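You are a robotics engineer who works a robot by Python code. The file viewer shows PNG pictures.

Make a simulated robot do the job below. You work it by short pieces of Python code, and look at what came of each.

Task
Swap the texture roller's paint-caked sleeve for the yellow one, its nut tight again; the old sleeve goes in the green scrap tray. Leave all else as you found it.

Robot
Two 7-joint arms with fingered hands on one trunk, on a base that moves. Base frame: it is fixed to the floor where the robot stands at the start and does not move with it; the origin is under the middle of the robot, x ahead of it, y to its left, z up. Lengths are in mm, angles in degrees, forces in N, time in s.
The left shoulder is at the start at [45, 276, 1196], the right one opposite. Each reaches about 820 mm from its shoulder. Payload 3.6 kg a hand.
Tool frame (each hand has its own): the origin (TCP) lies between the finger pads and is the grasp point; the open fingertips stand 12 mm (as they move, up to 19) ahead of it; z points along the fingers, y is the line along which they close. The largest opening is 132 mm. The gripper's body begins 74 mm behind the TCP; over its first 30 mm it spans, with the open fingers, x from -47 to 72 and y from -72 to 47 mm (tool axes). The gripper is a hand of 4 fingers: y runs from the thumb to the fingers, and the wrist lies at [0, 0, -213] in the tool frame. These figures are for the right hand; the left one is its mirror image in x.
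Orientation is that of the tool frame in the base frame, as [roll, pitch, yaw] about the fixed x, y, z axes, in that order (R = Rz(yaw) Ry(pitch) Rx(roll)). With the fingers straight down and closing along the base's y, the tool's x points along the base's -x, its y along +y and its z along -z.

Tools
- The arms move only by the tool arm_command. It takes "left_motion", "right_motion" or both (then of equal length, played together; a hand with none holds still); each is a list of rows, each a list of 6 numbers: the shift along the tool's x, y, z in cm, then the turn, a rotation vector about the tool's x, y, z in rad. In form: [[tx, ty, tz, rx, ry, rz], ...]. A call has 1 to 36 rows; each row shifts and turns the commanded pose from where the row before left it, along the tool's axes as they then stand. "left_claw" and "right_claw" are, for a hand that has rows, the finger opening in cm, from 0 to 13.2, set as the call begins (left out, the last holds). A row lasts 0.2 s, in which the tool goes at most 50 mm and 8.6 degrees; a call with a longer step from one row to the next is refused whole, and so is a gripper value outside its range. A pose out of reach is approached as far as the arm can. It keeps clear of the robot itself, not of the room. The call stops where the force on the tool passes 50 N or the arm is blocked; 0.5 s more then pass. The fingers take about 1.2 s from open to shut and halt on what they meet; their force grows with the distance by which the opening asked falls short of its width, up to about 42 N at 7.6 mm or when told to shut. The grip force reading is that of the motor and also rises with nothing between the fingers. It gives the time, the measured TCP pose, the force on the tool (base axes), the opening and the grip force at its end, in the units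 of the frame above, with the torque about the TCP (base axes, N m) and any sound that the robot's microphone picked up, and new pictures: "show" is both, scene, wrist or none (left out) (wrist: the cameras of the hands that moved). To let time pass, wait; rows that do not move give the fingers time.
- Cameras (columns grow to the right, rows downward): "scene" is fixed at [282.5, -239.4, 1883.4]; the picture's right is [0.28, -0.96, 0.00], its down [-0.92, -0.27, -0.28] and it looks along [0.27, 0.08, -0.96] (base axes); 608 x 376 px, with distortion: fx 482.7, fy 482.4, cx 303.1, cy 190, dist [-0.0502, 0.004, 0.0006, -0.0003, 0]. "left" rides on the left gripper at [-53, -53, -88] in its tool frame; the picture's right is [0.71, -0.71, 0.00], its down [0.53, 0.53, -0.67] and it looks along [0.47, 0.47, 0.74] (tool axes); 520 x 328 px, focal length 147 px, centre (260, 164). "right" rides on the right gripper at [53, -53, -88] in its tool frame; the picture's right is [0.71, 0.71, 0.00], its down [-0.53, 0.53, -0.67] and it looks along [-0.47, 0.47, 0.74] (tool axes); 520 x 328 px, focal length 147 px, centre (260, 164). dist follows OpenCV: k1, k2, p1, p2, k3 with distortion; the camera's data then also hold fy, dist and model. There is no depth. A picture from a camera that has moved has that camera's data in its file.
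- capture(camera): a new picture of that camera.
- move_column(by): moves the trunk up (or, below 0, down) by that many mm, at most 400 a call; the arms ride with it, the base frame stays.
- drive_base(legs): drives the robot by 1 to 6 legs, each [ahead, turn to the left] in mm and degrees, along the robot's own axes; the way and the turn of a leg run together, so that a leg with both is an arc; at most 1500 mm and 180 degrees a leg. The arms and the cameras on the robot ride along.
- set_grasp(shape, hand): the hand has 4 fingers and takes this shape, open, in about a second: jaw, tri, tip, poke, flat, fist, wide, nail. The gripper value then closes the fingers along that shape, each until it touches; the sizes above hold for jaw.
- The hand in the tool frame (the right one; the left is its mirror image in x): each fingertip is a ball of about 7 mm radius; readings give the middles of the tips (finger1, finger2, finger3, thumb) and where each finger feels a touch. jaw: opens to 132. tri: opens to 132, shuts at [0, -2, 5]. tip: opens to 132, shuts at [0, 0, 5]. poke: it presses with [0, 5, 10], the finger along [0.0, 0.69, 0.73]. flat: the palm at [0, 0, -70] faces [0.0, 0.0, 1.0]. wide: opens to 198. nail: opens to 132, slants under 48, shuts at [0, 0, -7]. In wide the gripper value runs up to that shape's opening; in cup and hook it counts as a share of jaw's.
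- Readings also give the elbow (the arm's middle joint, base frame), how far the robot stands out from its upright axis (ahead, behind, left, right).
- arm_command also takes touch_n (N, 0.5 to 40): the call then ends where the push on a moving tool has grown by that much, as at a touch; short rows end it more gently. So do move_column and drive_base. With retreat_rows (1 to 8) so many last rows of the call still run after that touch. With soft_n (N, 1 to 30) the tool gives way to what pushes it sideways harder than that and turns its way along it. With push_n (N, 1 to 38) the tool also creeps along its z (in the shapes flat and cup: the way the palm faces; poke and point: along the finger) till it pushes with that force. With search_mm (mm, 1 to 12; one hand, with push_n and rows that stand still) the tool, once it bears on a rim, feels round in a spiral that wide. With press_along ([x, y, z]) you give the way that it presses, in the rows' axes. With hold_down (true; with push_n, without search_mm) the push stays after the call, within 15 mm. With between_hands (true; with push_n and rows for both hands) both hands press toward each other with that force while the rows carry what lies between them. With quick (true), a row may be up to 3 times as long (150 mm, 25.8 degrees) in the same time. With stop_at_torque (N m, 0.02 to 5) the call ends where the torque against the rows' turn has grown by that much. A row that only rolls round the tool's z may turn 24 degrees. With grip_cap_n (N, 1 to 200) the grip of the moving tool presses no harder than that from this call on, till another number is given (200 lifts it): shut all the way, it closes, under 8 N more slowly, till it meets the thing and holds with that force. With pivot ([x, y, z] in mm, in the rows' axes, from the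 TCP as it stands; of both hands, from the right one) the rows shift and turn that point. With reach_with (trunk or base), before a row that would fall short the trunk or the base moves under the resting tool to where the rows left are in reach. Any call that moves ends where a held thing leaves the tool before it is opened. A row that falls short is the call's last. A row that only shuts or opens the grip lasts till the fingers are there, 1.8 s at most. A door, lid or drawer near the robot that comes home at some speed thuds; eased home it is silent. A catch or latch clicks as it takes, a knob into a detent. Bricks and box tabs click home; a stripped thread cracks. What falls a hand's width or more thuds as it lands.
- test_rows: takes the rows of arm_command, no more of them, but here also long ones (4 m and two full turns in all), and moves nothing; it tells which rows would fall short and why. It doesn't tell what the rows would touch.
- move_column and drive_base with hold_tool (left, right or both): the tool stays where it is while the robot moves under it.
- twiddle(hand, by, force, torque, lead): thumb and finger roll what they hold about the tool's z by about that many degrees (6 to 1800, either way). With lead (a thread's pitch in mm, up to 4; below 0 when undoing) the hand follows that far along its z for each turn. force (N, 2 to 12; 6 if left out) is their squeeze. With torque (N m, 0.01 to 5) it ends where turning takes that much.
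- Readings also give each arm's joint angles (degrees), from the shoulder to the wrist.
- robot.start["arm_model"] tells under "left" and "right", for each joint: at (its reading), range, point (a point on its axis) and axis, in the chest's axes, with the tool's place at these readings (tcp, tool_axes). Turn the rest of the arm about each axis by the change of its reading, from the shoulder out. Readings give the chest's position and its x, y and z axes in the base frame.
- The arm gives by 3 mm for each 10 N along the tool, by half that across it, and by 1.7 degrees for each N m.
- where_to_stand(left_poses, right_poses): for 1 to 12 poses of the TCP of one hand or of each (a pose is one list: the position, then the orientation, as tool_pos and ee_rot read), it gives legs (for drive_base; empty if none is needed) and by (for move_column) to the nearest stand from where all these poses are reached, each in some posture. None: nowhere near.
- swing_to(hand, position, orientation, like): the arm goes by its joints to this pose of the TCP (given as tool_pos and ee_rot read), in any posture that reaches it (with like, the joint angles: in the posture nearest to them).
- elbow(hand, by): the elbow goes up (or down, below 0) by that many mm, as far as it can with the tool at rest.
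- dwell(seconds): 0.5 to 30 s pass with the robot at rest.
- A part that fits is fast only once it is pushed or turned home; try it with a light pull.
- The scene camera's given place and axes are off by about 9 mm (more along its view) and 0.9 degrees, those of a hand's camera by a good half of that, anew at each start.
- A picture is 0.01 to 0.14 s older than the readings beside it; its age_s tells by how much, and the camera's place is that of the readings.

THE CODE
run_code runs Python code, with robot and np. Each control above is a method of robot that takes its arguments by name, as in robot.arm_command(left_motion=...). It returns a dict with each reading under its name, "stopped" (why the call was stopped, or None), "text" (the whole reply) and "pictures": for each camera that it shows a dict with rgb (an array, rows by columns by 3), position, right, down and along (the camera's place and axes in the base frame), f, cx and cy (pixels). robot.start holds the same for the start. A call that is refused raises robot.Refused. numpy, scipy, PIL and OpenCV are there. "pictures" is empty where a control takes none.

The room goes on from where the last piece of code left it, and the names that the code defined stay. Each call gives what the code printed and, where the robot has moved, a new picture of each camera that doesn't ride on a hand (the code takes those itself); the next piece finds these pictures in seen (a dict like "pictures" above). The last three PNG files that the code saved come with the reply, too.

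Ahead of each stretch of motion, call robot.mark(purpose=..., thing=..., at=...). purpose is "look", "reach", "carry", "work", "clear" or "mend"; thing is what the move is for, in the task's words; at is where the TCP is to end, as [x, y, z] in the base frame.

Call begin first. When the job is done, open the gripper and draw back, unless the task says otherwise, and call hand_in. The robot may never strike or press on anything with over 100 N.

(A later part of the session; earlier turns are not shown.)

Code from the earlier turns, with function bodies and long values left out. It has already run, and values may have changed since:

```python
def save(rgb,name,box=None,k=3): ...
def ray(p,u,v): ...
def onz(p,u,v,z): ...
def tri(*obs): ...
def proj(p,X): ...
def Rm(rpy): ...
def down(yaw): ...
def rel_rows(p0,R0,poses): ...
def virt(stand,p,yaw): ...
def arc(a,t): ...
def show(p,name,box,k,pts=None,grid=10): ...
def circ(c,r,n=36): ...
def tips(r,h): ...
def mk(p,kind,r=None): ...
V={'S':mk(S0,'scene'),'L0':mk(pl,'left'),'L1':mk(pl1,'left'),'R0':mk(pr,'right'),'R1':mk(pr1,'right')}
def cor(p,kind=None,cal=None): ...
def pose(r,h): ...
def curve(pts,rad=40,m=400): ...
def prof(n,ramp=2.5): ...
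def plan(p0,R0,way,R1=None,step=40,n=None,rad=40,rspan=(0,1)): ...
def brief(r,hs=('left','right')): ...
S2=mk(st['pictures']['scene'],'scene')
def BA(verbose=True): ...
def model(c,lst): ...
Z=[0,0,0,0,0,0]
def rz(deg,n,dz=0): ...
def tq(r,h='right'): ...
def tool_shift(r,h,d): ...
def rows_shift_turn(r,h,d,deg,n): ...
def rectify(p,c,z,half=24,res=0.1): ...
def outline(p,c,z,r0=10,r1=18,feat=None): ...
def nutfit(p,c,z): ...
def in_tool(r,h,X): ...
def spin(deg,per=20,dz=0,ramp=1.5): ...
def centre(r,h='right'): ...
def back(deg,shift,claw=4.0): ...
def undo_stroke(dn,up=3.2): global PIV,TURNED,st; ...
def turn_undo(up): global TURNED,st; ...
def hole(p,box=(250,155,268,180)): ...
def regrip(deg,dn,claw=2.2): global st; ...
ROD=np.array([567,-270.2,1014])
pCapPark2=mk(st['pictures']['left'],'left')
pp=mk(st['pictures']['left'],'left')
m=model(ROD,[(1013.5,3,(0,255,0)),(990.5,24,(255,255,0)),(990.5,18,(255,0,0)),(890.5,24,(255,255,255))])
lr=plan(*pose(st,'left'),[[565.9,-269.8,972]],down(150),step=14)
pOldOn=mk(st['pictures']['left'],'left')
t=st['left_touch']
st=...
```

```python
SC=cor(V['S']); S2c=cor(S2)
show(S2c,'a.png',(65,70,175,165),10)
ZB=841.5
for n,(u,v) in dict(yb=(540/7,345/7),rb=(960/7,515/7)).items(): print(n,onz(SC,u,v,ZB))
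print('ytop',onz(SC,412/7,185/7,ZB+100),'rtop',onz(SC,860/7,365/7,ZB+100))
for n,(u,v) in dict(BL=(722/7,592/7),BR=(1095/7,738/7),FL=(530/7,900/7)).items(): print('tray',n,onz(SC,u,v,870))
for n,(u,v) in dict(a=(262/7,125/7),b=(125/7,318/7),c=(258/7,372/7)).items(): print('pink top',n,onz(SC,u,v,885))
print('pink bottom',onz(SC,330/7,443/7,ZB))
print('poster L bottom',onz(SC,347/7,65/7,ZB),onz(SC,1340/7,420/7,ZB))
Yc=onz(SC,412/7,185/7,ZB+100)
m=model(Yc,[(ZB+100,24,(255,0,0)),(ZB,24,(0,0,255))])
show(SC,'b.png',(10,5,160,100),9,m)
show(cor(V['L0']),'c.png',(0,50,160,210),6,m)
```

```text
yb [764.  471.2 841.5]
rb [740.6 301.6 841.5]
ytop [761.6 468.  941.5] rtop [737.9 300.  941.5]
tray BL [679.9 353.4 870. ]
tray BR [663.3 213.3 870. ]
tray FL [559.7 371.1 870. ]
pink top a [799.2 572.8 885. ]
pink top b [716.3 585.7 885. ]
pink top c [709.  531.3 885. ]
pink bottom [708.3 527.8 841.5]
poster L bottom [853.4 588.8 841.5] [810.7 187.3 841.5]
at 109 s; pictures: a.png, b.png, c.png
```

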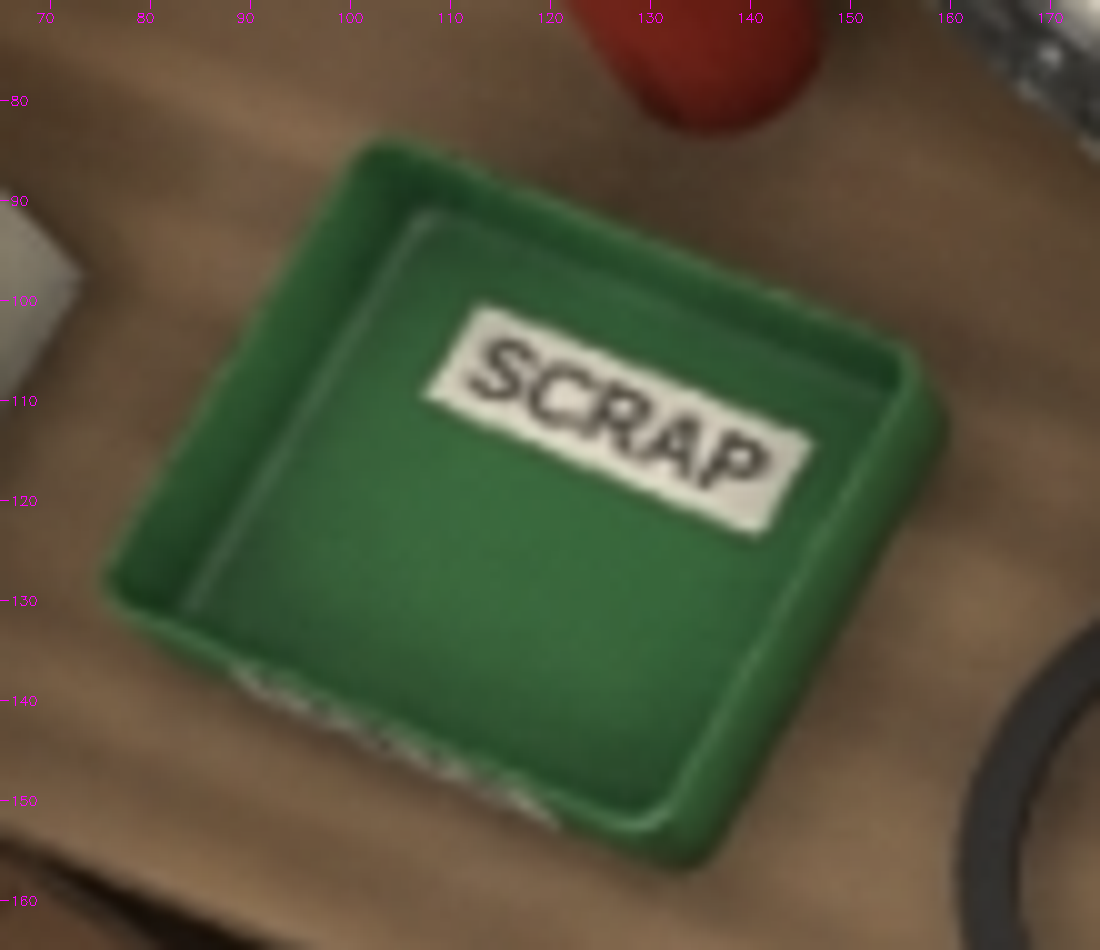

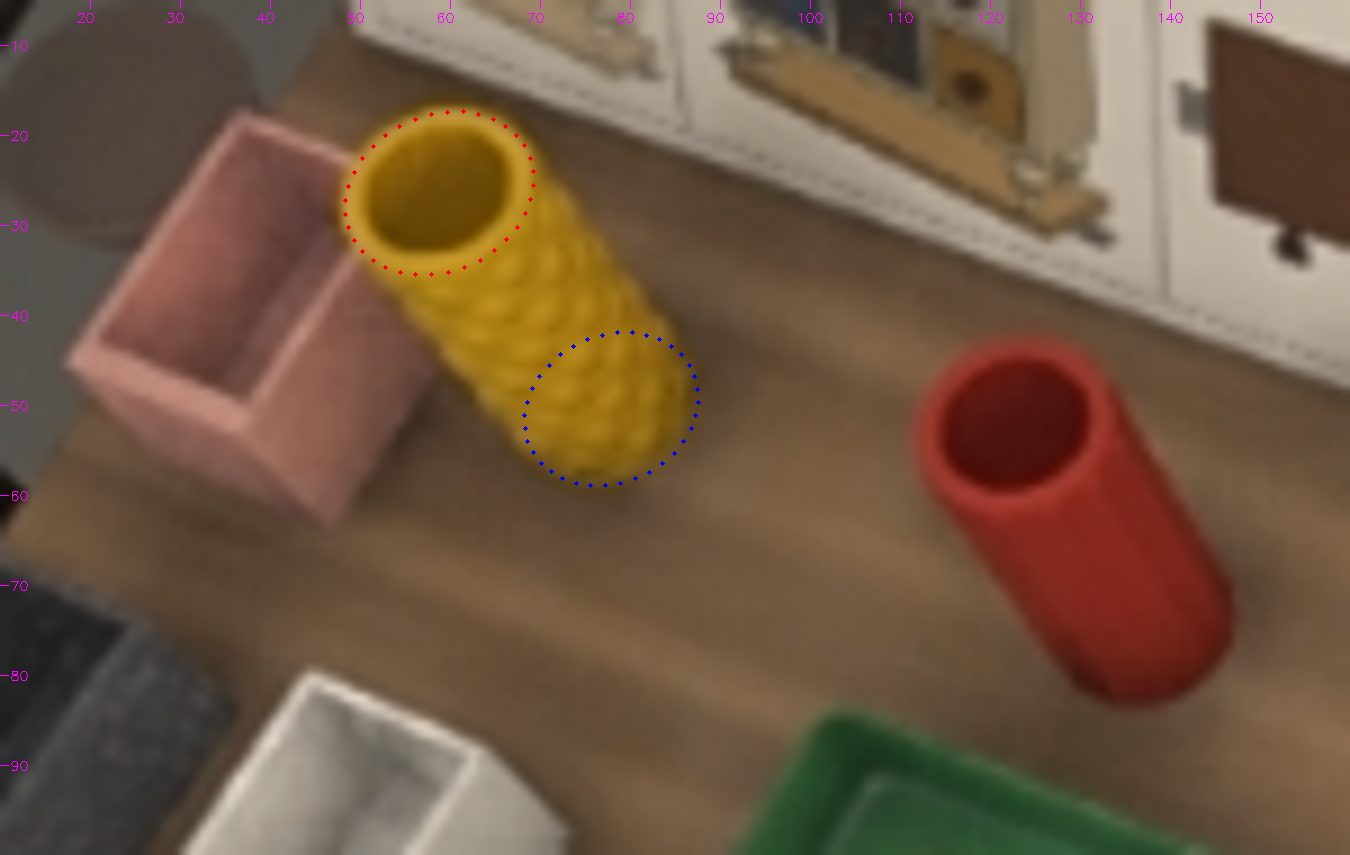

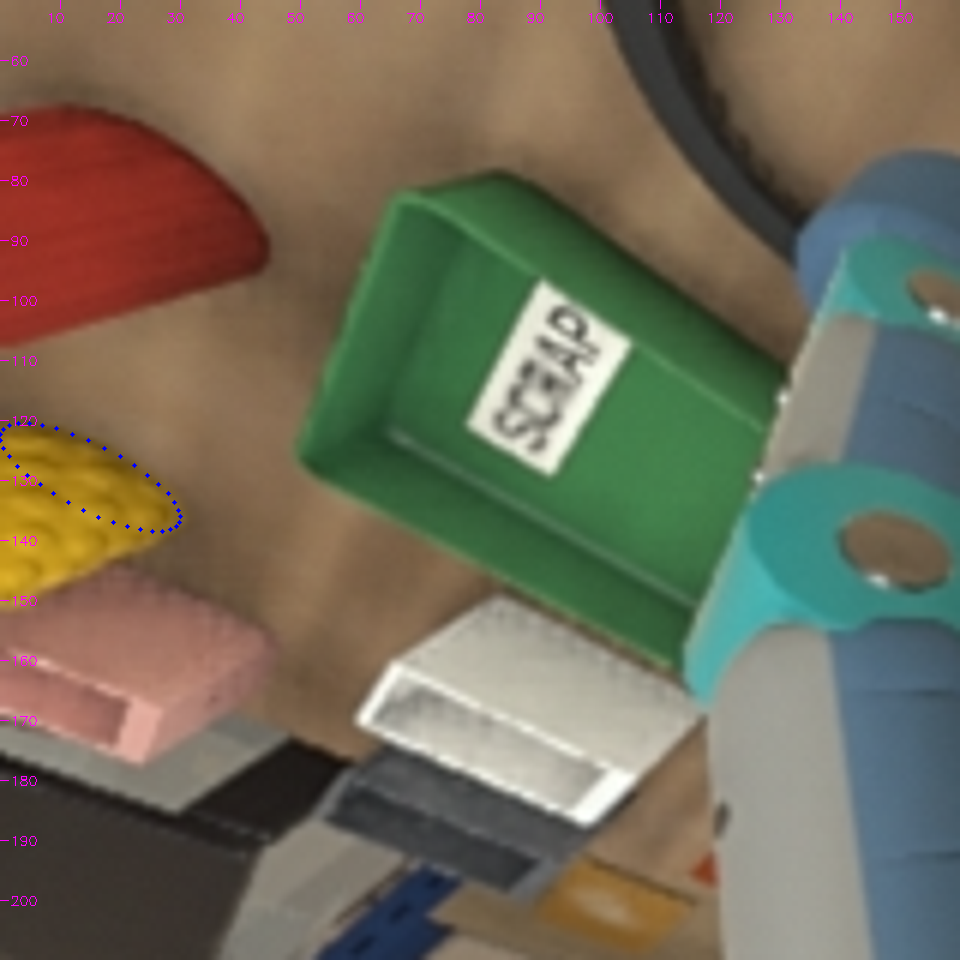

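```python
p0,R0=pose(st,'left')
lr=plan(p0,R0,[[565.8,-270.5,1140],[590,130,1100],[603,292,1030],[603,292,942]],down(155),rad=[28,120,60],step=42,rspan=(0.25,0.9))
print(len(lr)); tr=robot.test_rows(left_motion=lr+[[0,0,2.5,0,0,0]]); print(tr['text'])
if tr['text'].startswith('every row'):
    robot.mark(purpose="carry",thing="paint-caked sleeve",at=[603,292,926])
    st=robot.arm_command(left_motion=lr,show='both'); tq(st,'left'); print(st['left_joint angles'],st['left_elbow'])
    V['L6']=mk(st['pictures']['left'],'left'); st6=st
    show(cor(V['L6']),'a.png',(0,0,520,328),3,m,grid=20)
```

```text
22
every row is in reach
left fingertips at the last pose, as now bent (base frame): [[628.0, 280.0, 913.0], [615.0, 318.0, 913.0], [577.0, 304.0, 913.0], [591.0, 267.0, 914.0]]
t 113.8 None pos [602.3, 292.5, 941.1] [-180.0, -0.3, 155.0] F [0.5, -0.5, -1.2] M [-0.01, 0.02, 0.02] w 48.1 41.8 [[-26.2, -0.2, 3.7], [0.3, 25.8, 3.9], [25.1, -0.3, 3.4], [-0.2, -23.5, 3.0]] []
[46.6, 116.3, -66.3, 138.3, -86.7, 60.7, -56.5] [446.8, 492.8, 1293.6]
at 114 s; pictures: scene, a.png
```

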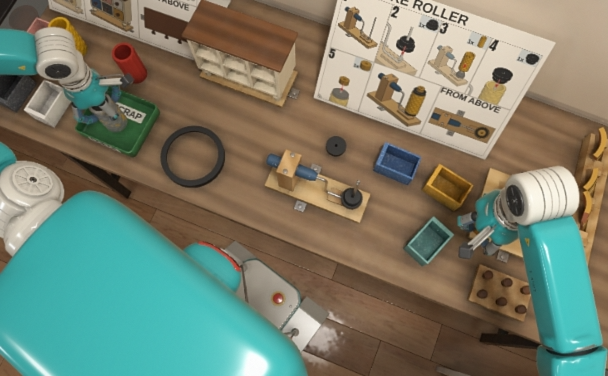

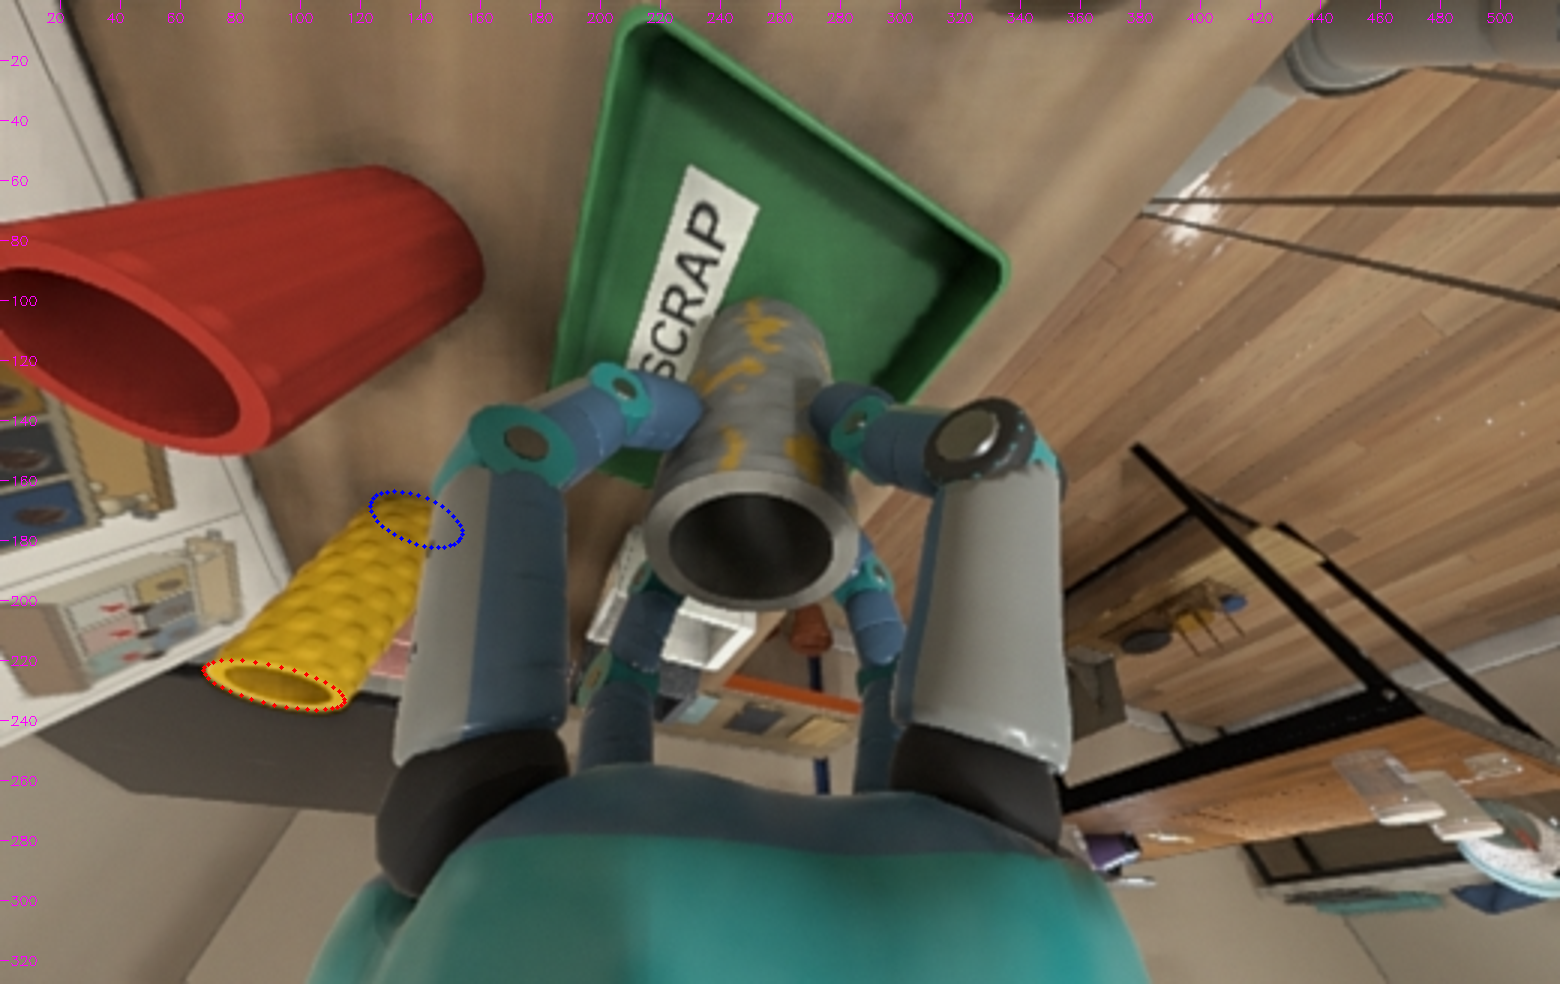

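```python
st=robot.arm_command(left_motion=[[0,0,0.3,0,0,0]]*9,touch_n=2.0,show='wrist'); tq(st,'left')
pp=mk(st['pictures']['left'],'left'); V['L7']=pp; st7=st
show(cor(pp),'a.png',(50,150,170,260),9,m)
# also look at the bare roller while nothing hides it
Sb=mk(robot.capture(camera='scene')['pictures']['scene'],'scene')
show(cor(Sb),'b.png',(300,125,390,230),10,model(ROD,[(1013.5,3,(0,255,0)),(890.5,22.5,(255,0,0)),(900.5,18,(255,255,0))])+[(circ([681.8,-207,864],22.5),(255,0,0))])
```

```text
t 115.9 stopped in row 8 (left hand): the force on the tool changed by as much as was asked; the commanded pose now lies on the row's line, as far along as the tool got pos [601.1, 290.9, 921.7] [-179.9, -0.2, 155.1] F [-1.4, 0.4, 2.5] M [-0.04, 0.01, -0.03] w 48.4 42.2 [[-26.1, 0.1, 3.8], [-0.5, 26.2, 3.2], [25.5, -0.7, 3.9], [-0.2, -23.5, 2.8]] []
at 116 s; pictures: scene, a.png, b.png
```

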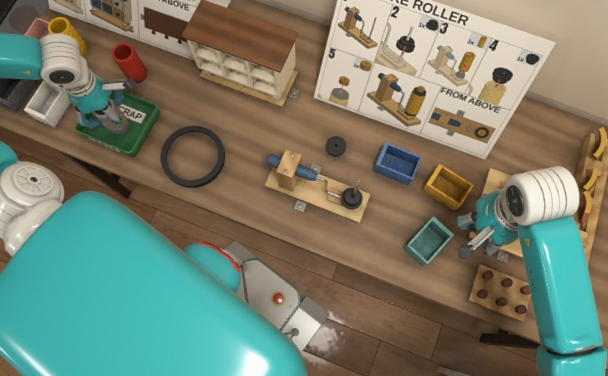

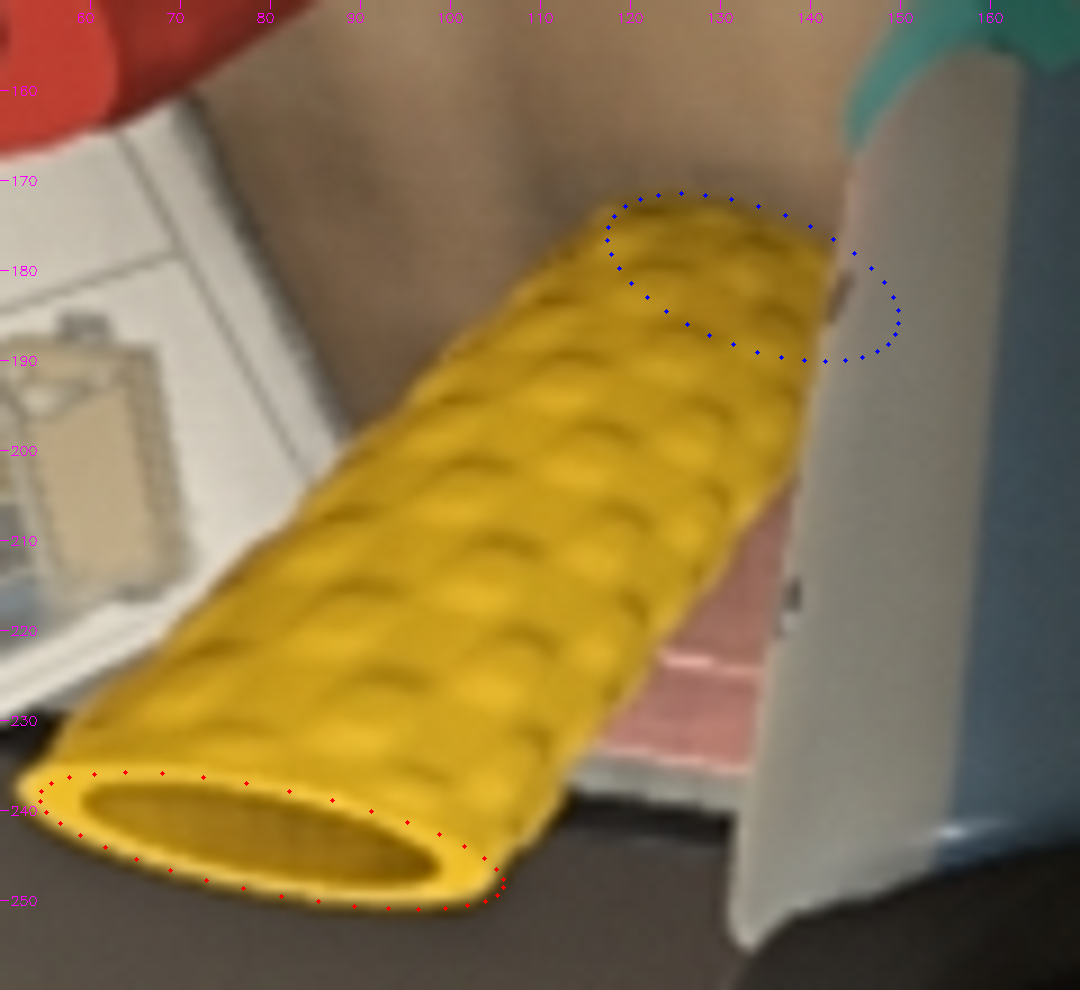

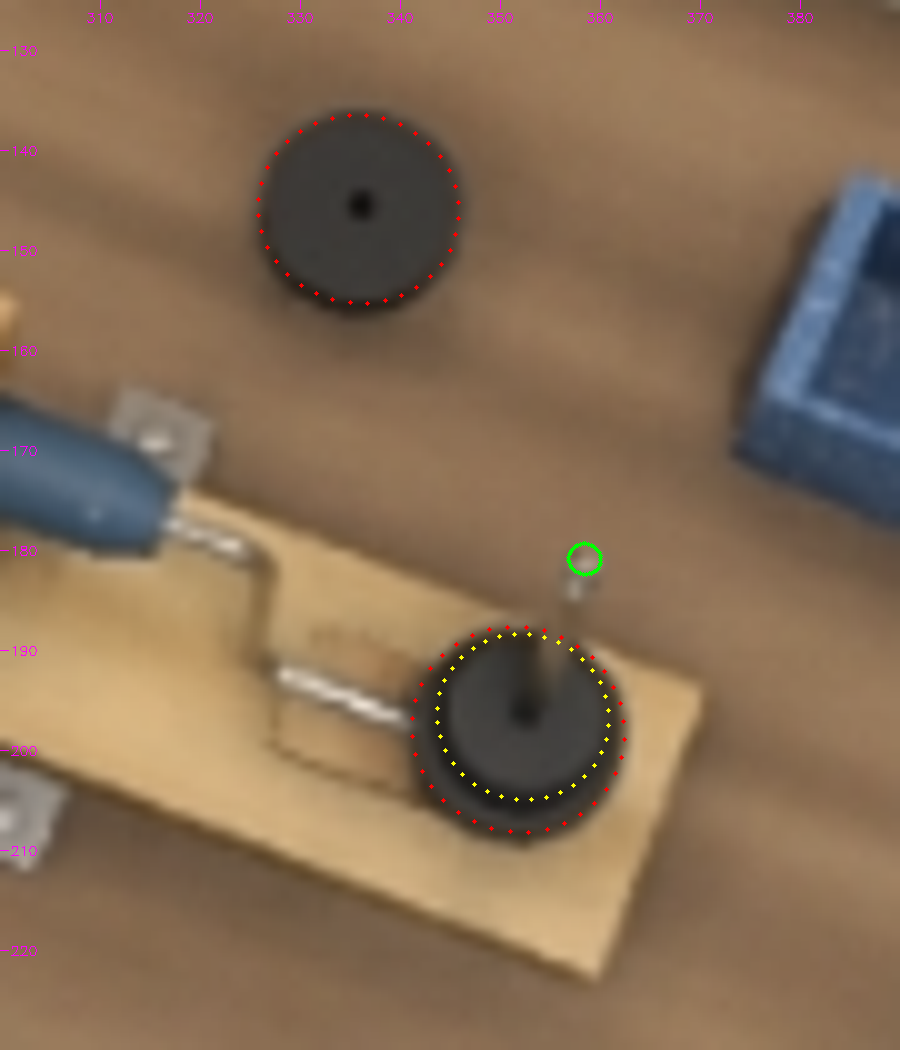

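```python
Yt,res=tri((SC,412/7,185/7),(cor(V['L7']),50+262/9,150+834/9)); print(Yt,res)
robot.mark(purpose="clear",thing="paint-caked sleeve",at=[601,291,985])
st=robot.arm_command(left_motion=[Z],left_claw=7.4); tq(st,'left')
p0,R0=pose(st,'left')
lr=plan(p0,R0,[[p0[0],p0[1],1000],[Yt[0],Yt[1],1000],[Yt[0],Yt[1],958]],down(160),rad=[35,30],step=38,rspan=(0.2,0.85))
tr=robot.test_rows(left_motion=lr+[[0,0,4,0,0,0]]); print(tr['text'])
if tr['text'].startswith('every row'):
    robot.mark(purpose="reach",thing="yellow sleeve",at=[float(Yt[0]),float(Yt[1]),921])
    st=robot.arm_command(left_motion=lr,show='both'); tq(st,'left'); print(st['left_joint angles'],st['left_elbow'])
    V['L8']=mk(st['pictures']['left'],'left'); st8=st
    m=model(Yt,[(Yt[2],24,(255,0,0)),(Yt[2],18.7,(255,0,0)),(Yt[2]-100,24,(0,0,255))])
    show(cor(V['L8']),'a.png',(190,70,330,210),8,m)
    show(cor(V['L8']),'b.png',(0,0,520,328),3,m,grid=20)
```

```text
[763.6 468.4 940.2] [1.5 1.5]
t 117.4 None pos [600.6, 291.3, 921.3] [-179.9, -0.2, 155.1] F [-0.2, -0.5, -0.4] M [0.02, -0.04, 0.02] w 73.1 0.1 None []
every row is in reach
left fingertips at the last pose, as now bent (base frame): [[806.0, 454.0, 914.0], [780.0, 509.0, 913.0], [724.0, 484.0, 912.0], [751.0, 429.0, 914.0]]
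t 120.3 None pos [763.9, 467.0, 957.2] [-179.9, -0.1, 159.9] F [0.0, -0.3, 0.2] M [-0.01, 0.0, 0.02] w 73.1 0.0 None []
[44.7, 105.7, -65.2, 82.9, -70.0, 71.2, -100.6] [489.1, 488.4, 1256.2]
at 120 s; pictures: scene, a.png, b.png
```

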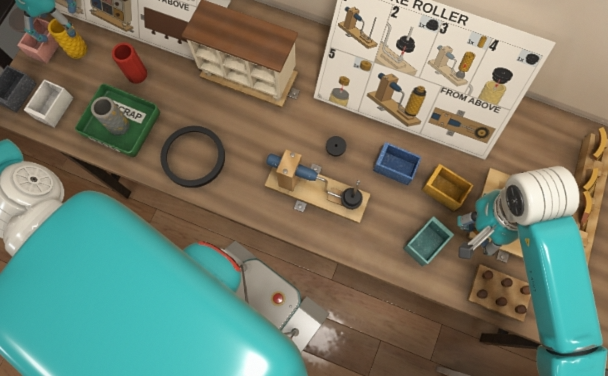

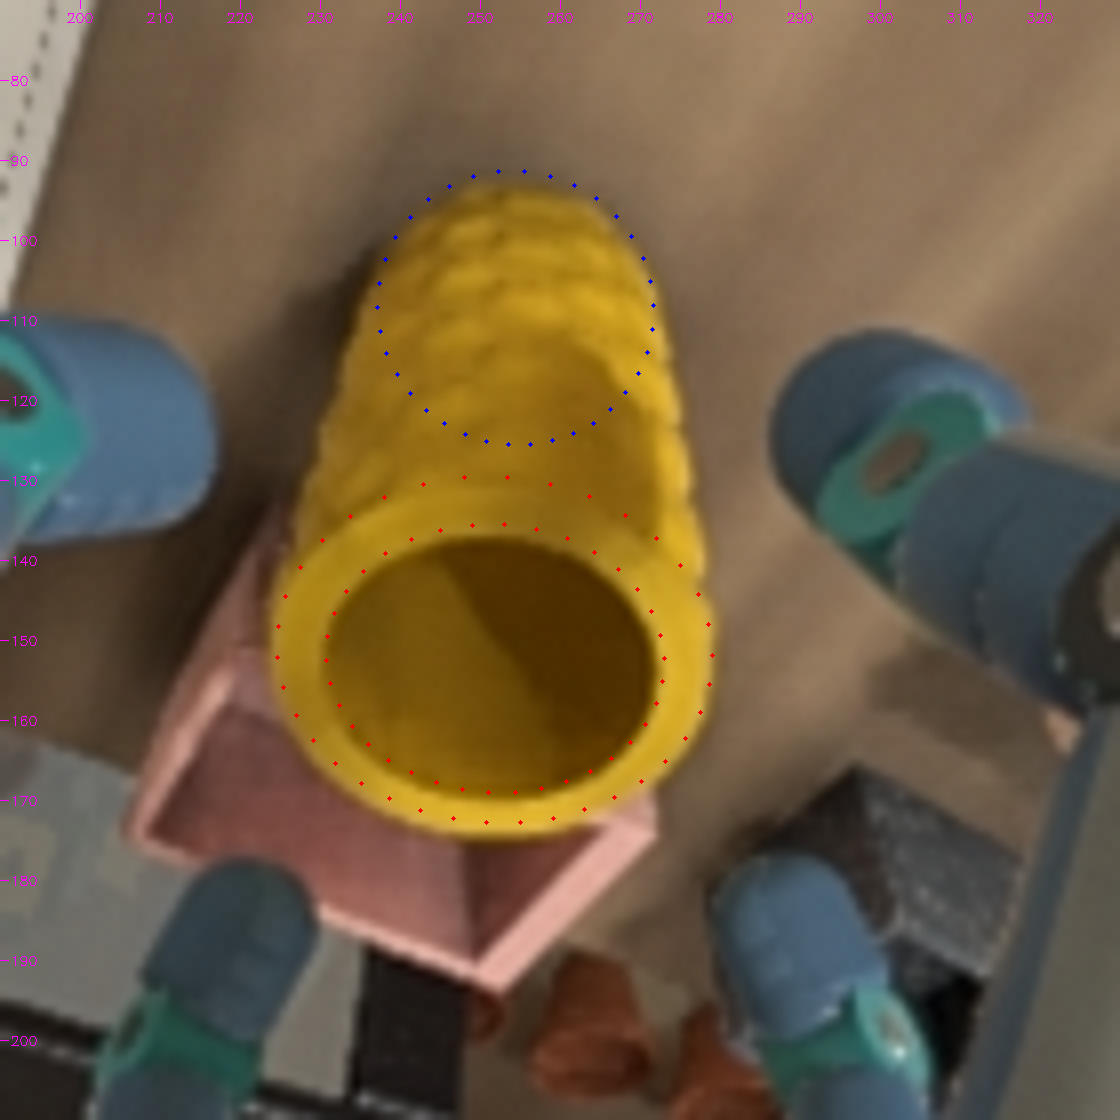

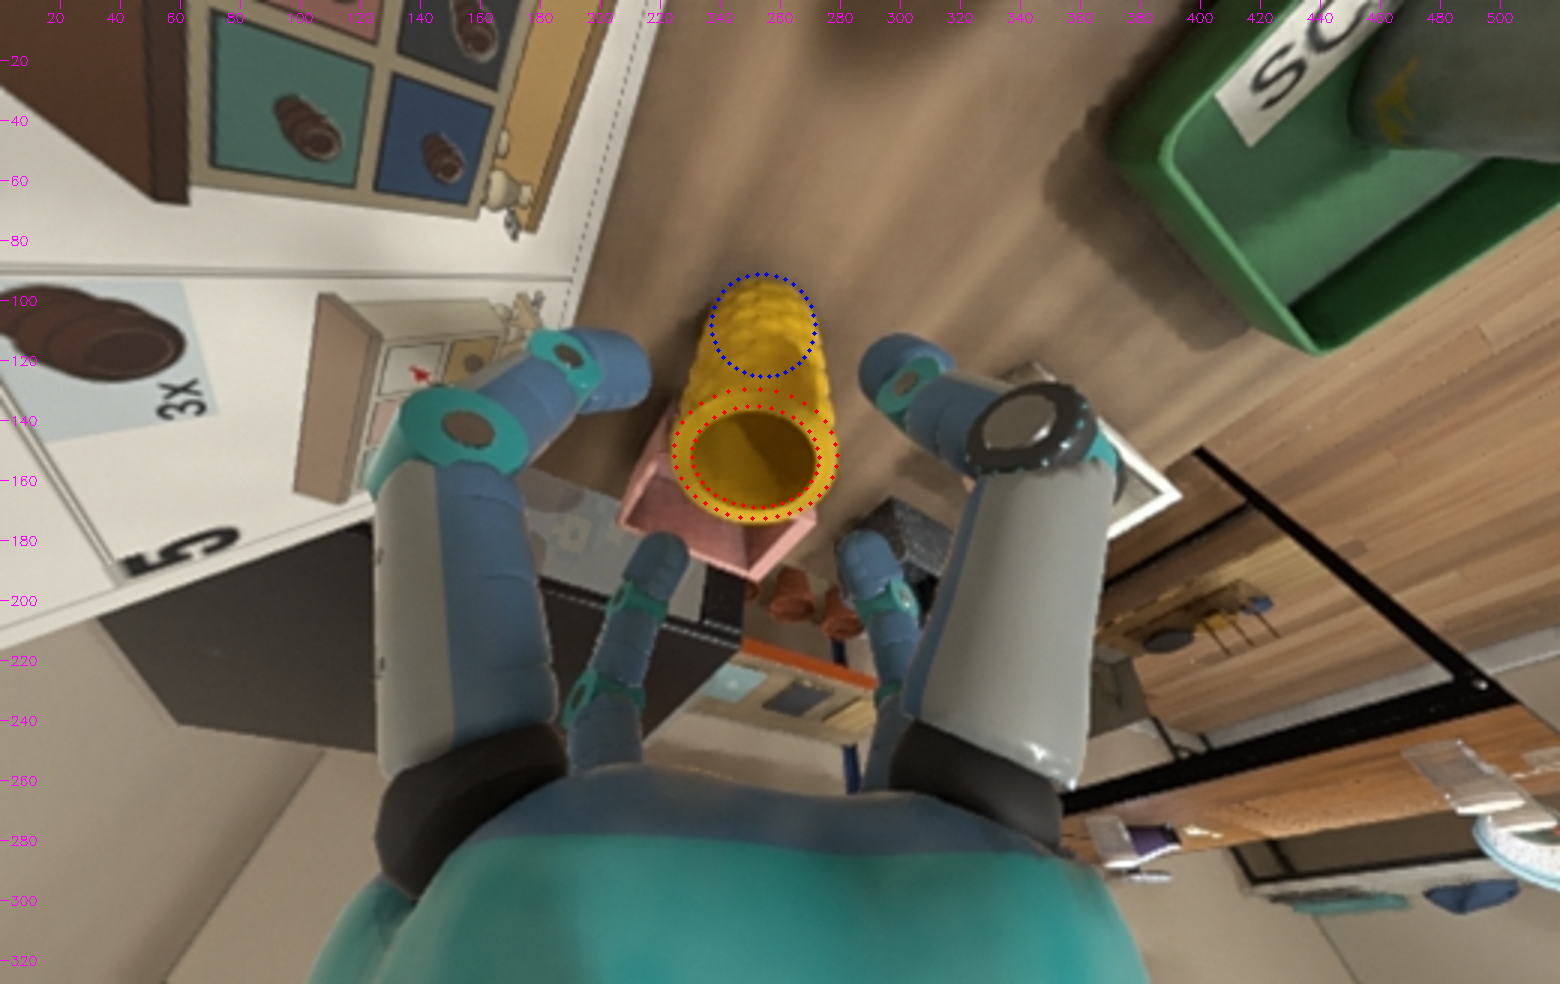

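```python
lr=plan(*pose(st,'left'),[[763.0,469.7,921]],down(160),step=14)
st=robot.arm_command(left_motion=lr,left_claw=6.2); tq(st,'left')
st=robot.arm_command(left_motion=[Z,Z,Z],left_claw=4.2,show='wrist'); tq(st,'left'); print(st['left_fingertips'],st.get('left_mean force'))
YEL_G=dict(st); pYelG=mk(st['pictures']['left'],'left'); show(cor(pYelG),'a.png',(180,80,330,230),7)
```

```text
t 121.6 None pos [765.1, 471.9, 922.2] [-179.9, 0.0, 159.9] F [0.6, 0.0, 0.2] M [0.03, -0.01, -0.01] w 62.6 0.0 None []
t 123.3 None pos [763.7, 471.0, 923.0] [-179.9, 0.0, 159.9] F [0.2, 0.5, 0.8] M [0.03, 0.01, 0.01] w 48.1 32.0 [[-25.0, 0.2, 3.8], [0.1, 24.5, 3.7], [24.7, 0.6, 4.3], [-0.6, -25.2, 4.0]] []
[[-27.9, -0.3, 4.1], [-0.2, 28.7, 3.7], [28.1, 0.5, 4.0], [-0.3, -28.6, 4.2]] [0.06, -0.08, 0.11]
at 123 s; pictures: scene, a.png
```

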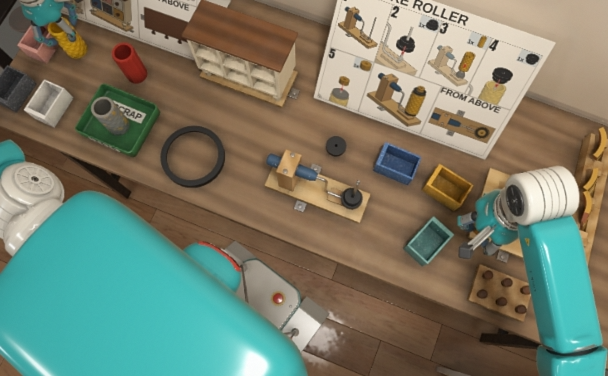

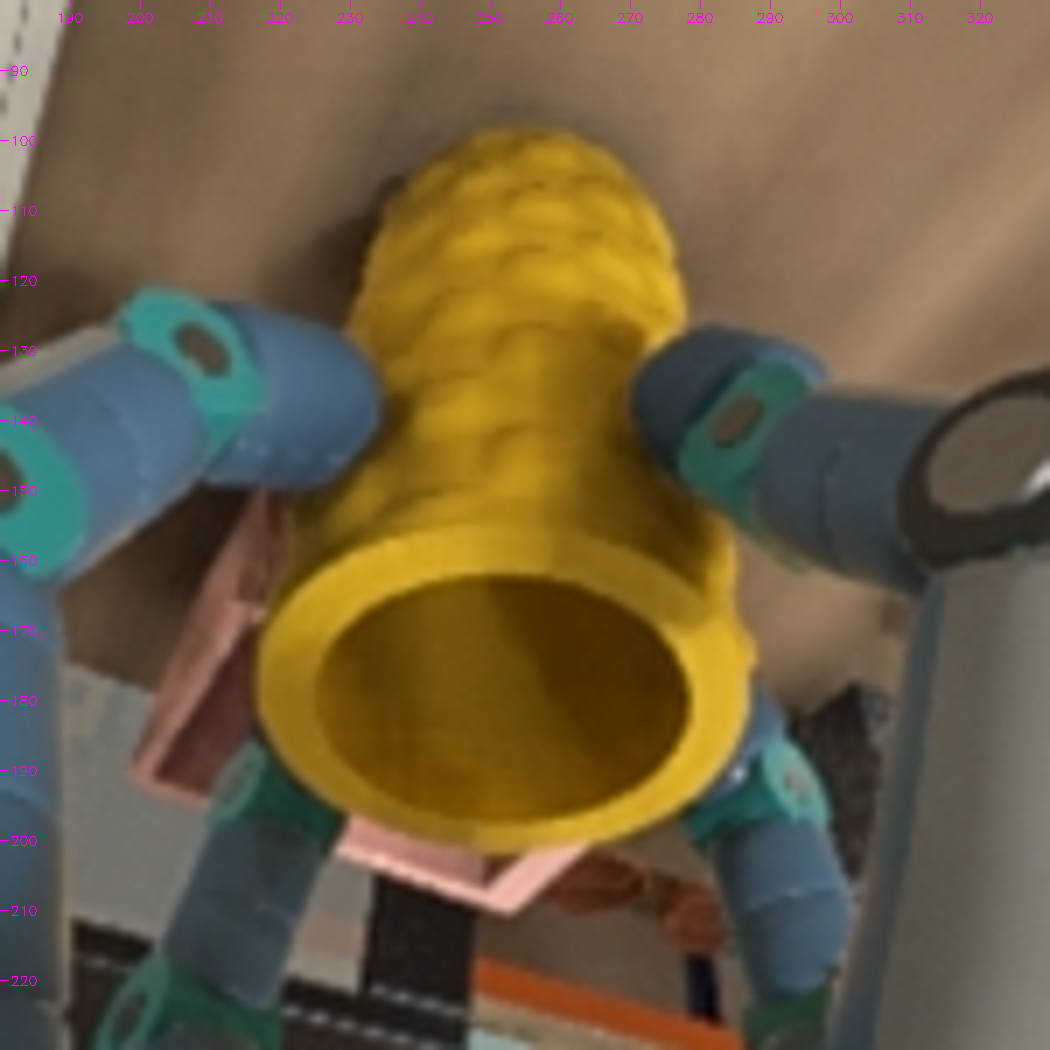

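```python
p0,R0=pose(st,'left')
lr=plan(p0,R0,[[p0[0],p0[1],1085],[600,220,1125],[565.8,-270.4,1135],[565.8,-270.4,1108]],down(150),rad=[45,120,22],step=42,rspan=(0.2,0.9))
print(len(lr)); tr=robot.test_rows(left_motion=lr+[[0,0,13.5,0,0,0]]); print(tr['text'])
if tr['text'].startswith('every row'):
    robot.mark(purpose="carry",thing="yellow sleeve",at=[565.8,-270.4,974])
    st=robot.arm_command(left_motion=lr,show='both'); tq(st,'left'); print(st['left_joint angles'],st['left_elbow'])
    pp=mk(st['pictures']['left'],'left')
    mm=model([565.8,-270.4],[(1013.5,3,(0,255,0)),(890.5,22.5,(255,0,0)),(902.5,18,(255,255,0))])
    show(cor(pp),'a.png',(180,50,330,230),6,mm)
    show(cor(mk(st['pictures']['scene'],'scene')),'b.png',(310,110,410,230),9,mm)
```

```text
26
every row is in reach
left fingertips at the last pose, as now bent (base frame): [[594.0, -284.0, 967.0], [584.0, -245.0, 967.0], [545.0, -256.0, 967.0], [556.0, -295.0, 967.0]]
t 129.0 None pos [570.0, -269.9, 1104.2] [179.9, 0.2, 150.0] F [0.4, -0.3, -1.1] M [0.07, -0.01, -0.03] w 47.6 31.3 [[-25.3, 0.1, 4.2], [0.5, 25.4, 4.1], [25.8, 0.3, 4.3], [0.0, -24.8, 3.2]] []
[108.7, 9.8, -69.0, 62.6, -78.0, 97.5, -21.9] [580.1, 18.0, 1278.9]
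at 129 s; pictures: scene, a.png, b.png
```

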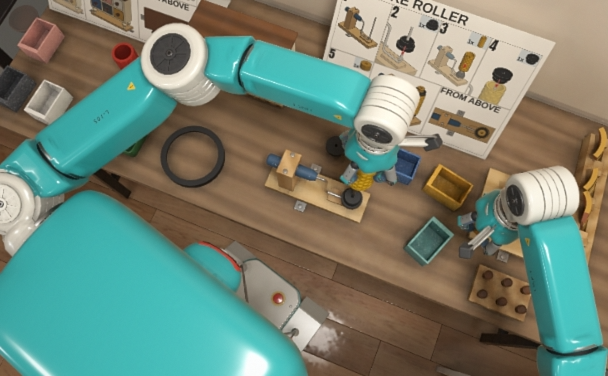

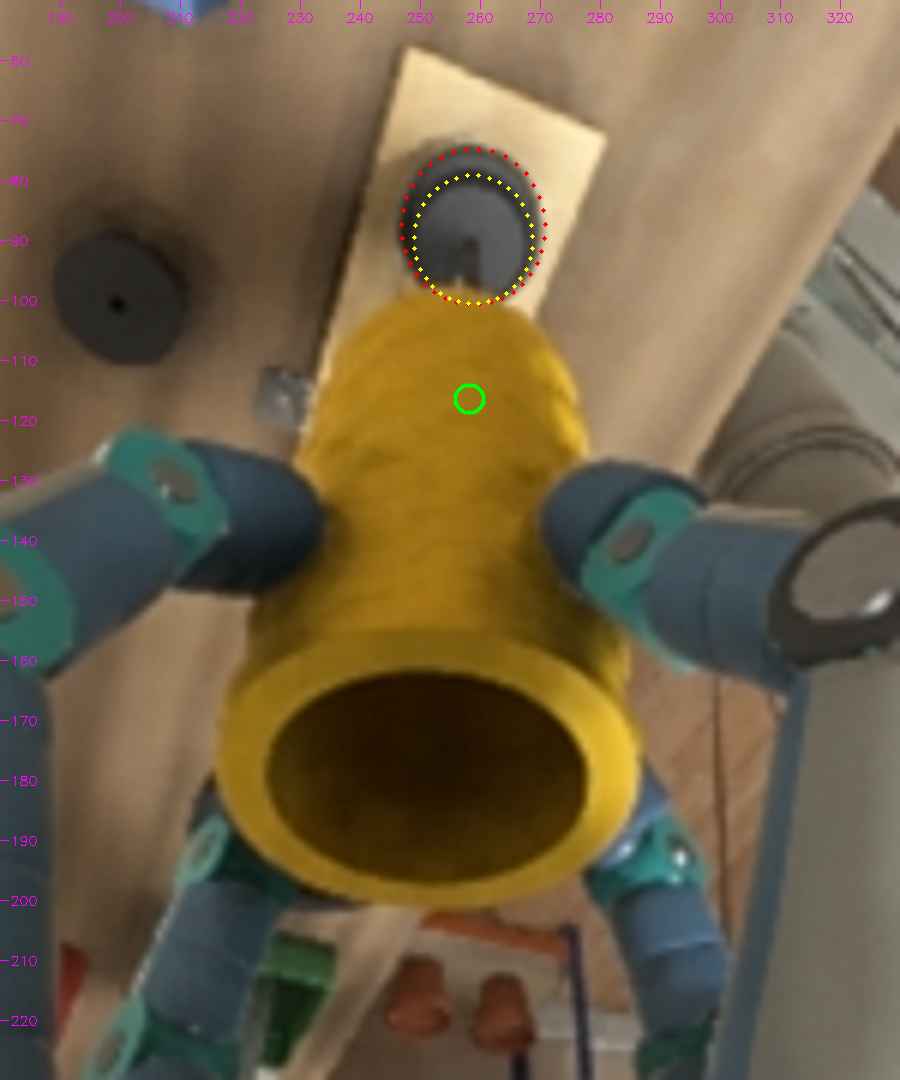

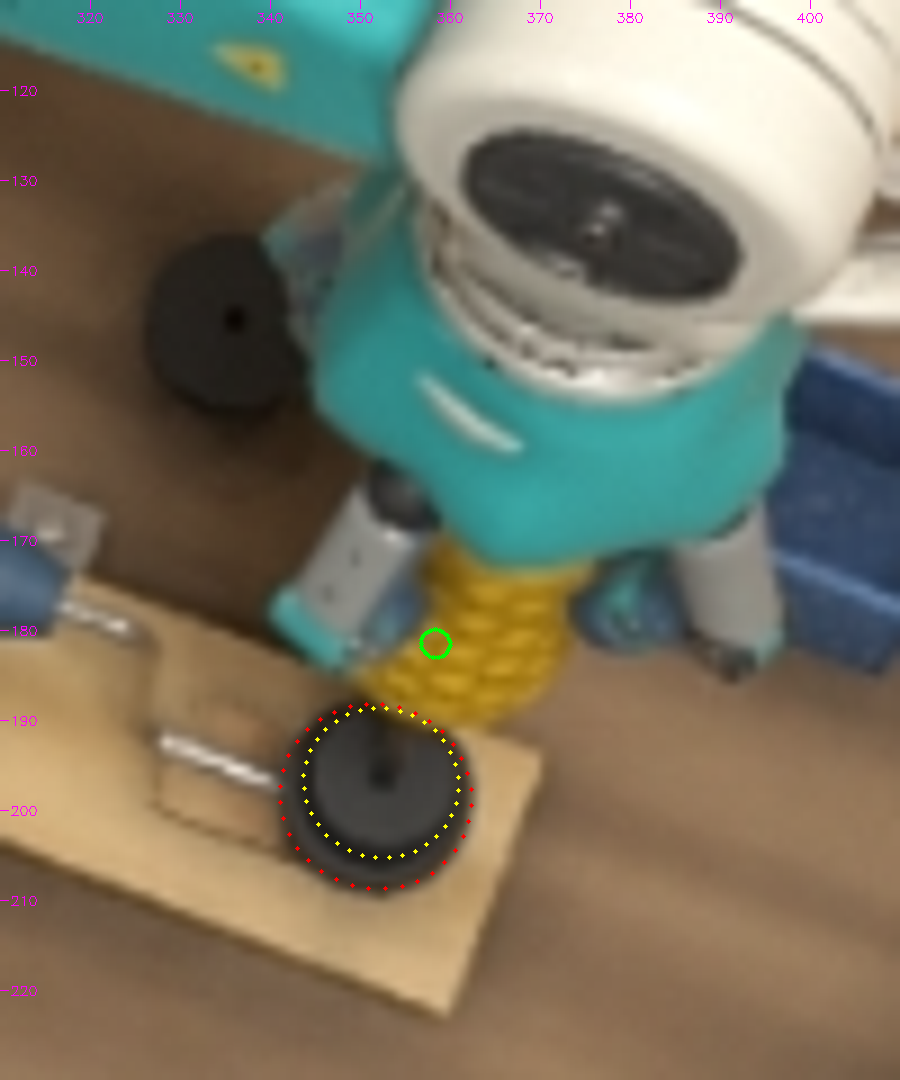

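```python
lr=plan(*pose(st,'left'),[[566.6,-270.2,1070],[566.6,-270.2,995]],down(150),step=24,rad=20)
st=robot.arm_command(left_motion=lr,show='both'); tq(st,'left')
pp=mk(st['pictures']['left'],'left')
show(cor(pp),'a.png',(180,80,330,230),7,mm)
show(cor(mk(st['pictures']['scene'],'scene')),'b.png',(310,130,410,230),9,mm)
```

```text
t 130.9 None pos [564.9, -269.4, 997.4] [179.9, 0.1, 150.1] F [-0.2, -1.2, 0.2] M [-0.01, 0.01, 0.01] w 47.7 31.9 [[-25.0, -0.2, 4.1], [0.5, 25.1, 4.0], [24.1, -0.2, 3.8], [-0.3, -25.4, 3.7]] []
at 131 s; pictures: scene, a.png, b.png
```

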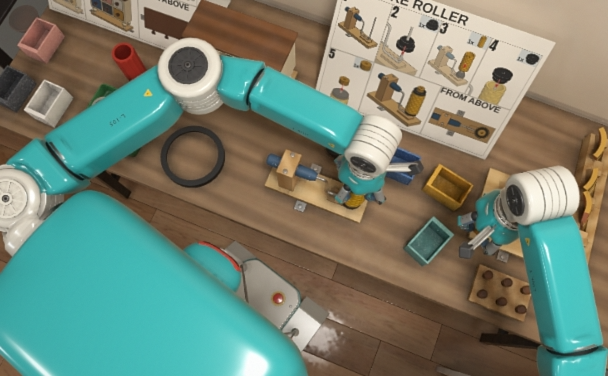

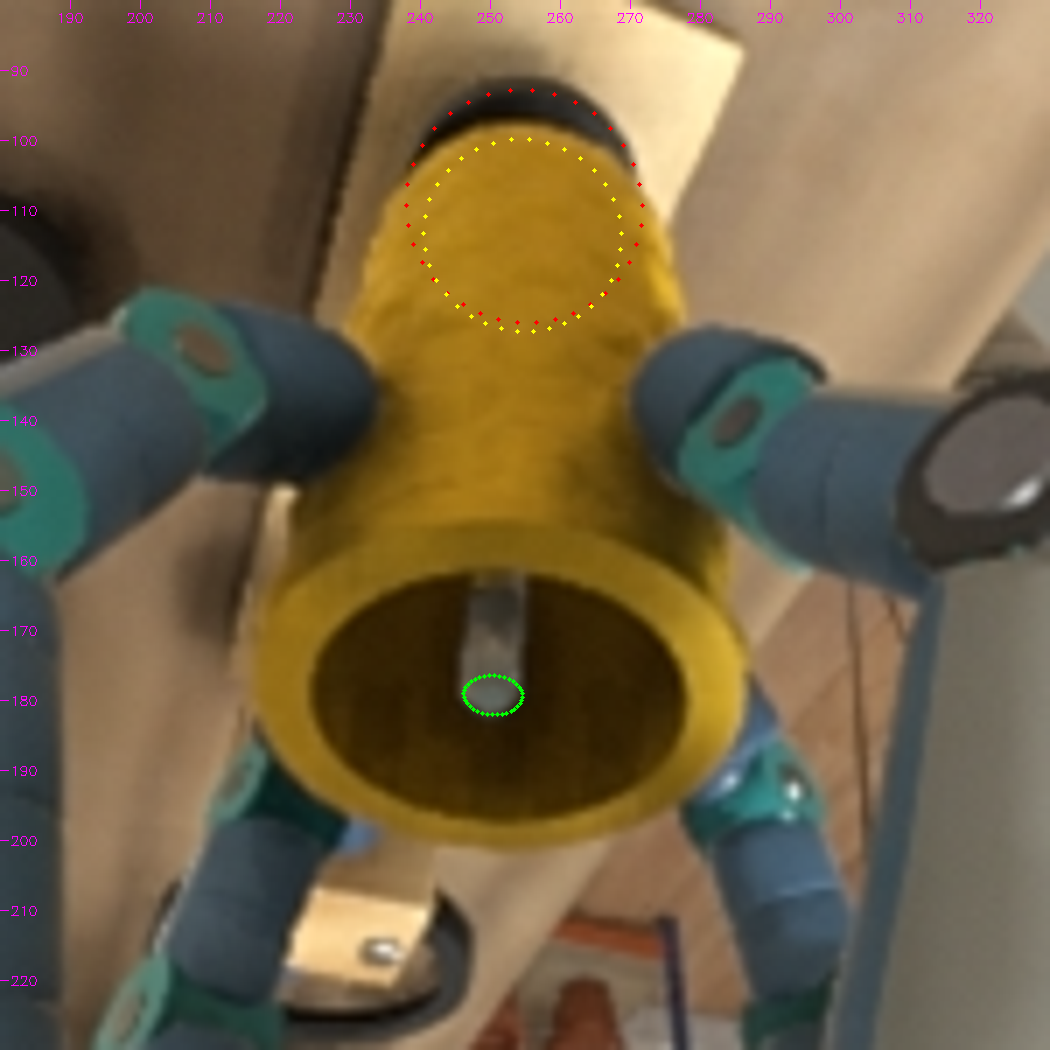

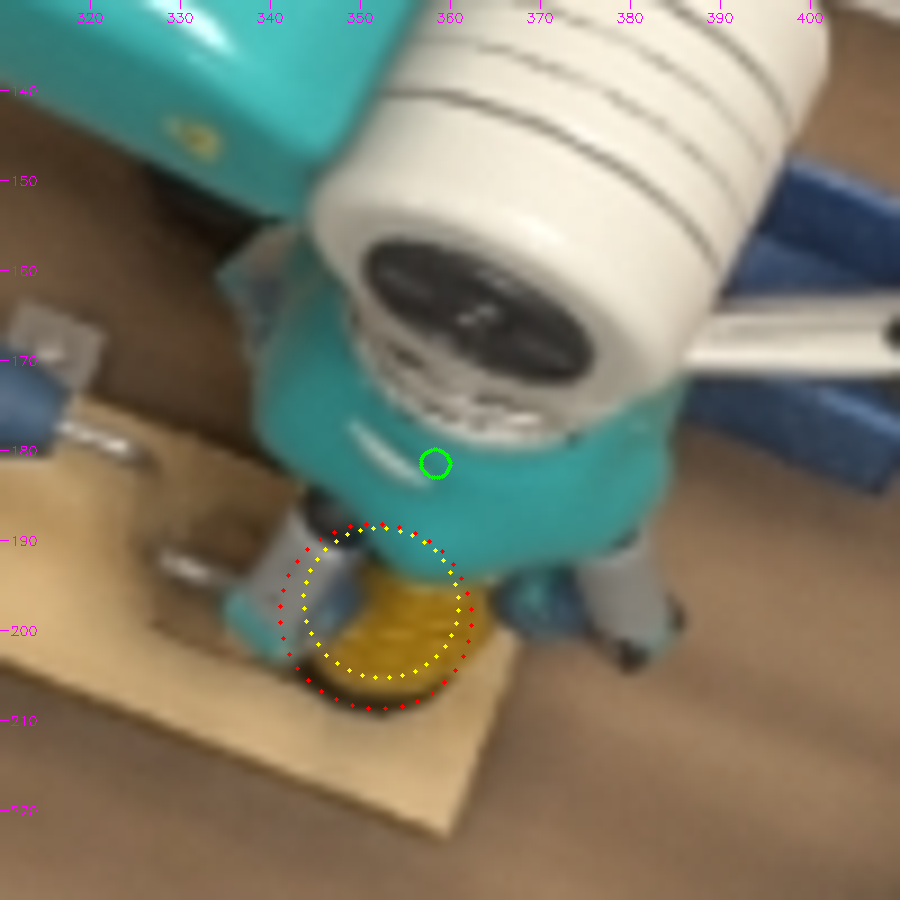

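```python
robot.mark(purpose="work",thing="yellow sleeve",at=[565.8,-270.4,974])
st=robot.arm_command(left_motion=[[-0.04,-0.02,0.3,0,0,0]]+[[0,0,0.3,0,0,0]]*9,touch_n=4.0,show='both'); tq(st,'left')
pp=mk(st['pictures']['left'],'left')
show(cor(pp),'a.png',(180,80,330,230),7,mm)
```

```text
t 133.3 stopped in row 10 (left hand): the force on the tool changed by as much as was asked; the commanded pose now lies on the row's line, as far along as the tool got pos [564.2, -271.4, 973.8] [179.9, 0.1, 150.1] F [0.8, 1.5, 0.4] M [0.01, 0.0, 0.04] w 47.7 32.4 [[-25.2, 0.1, 3.9], [-0.5, 24.7, 4.0], [25.1, 0.1, 4.3], [0.5, -24.7, 3.6]] []
at 133 s; pictures: scene, a.png
```

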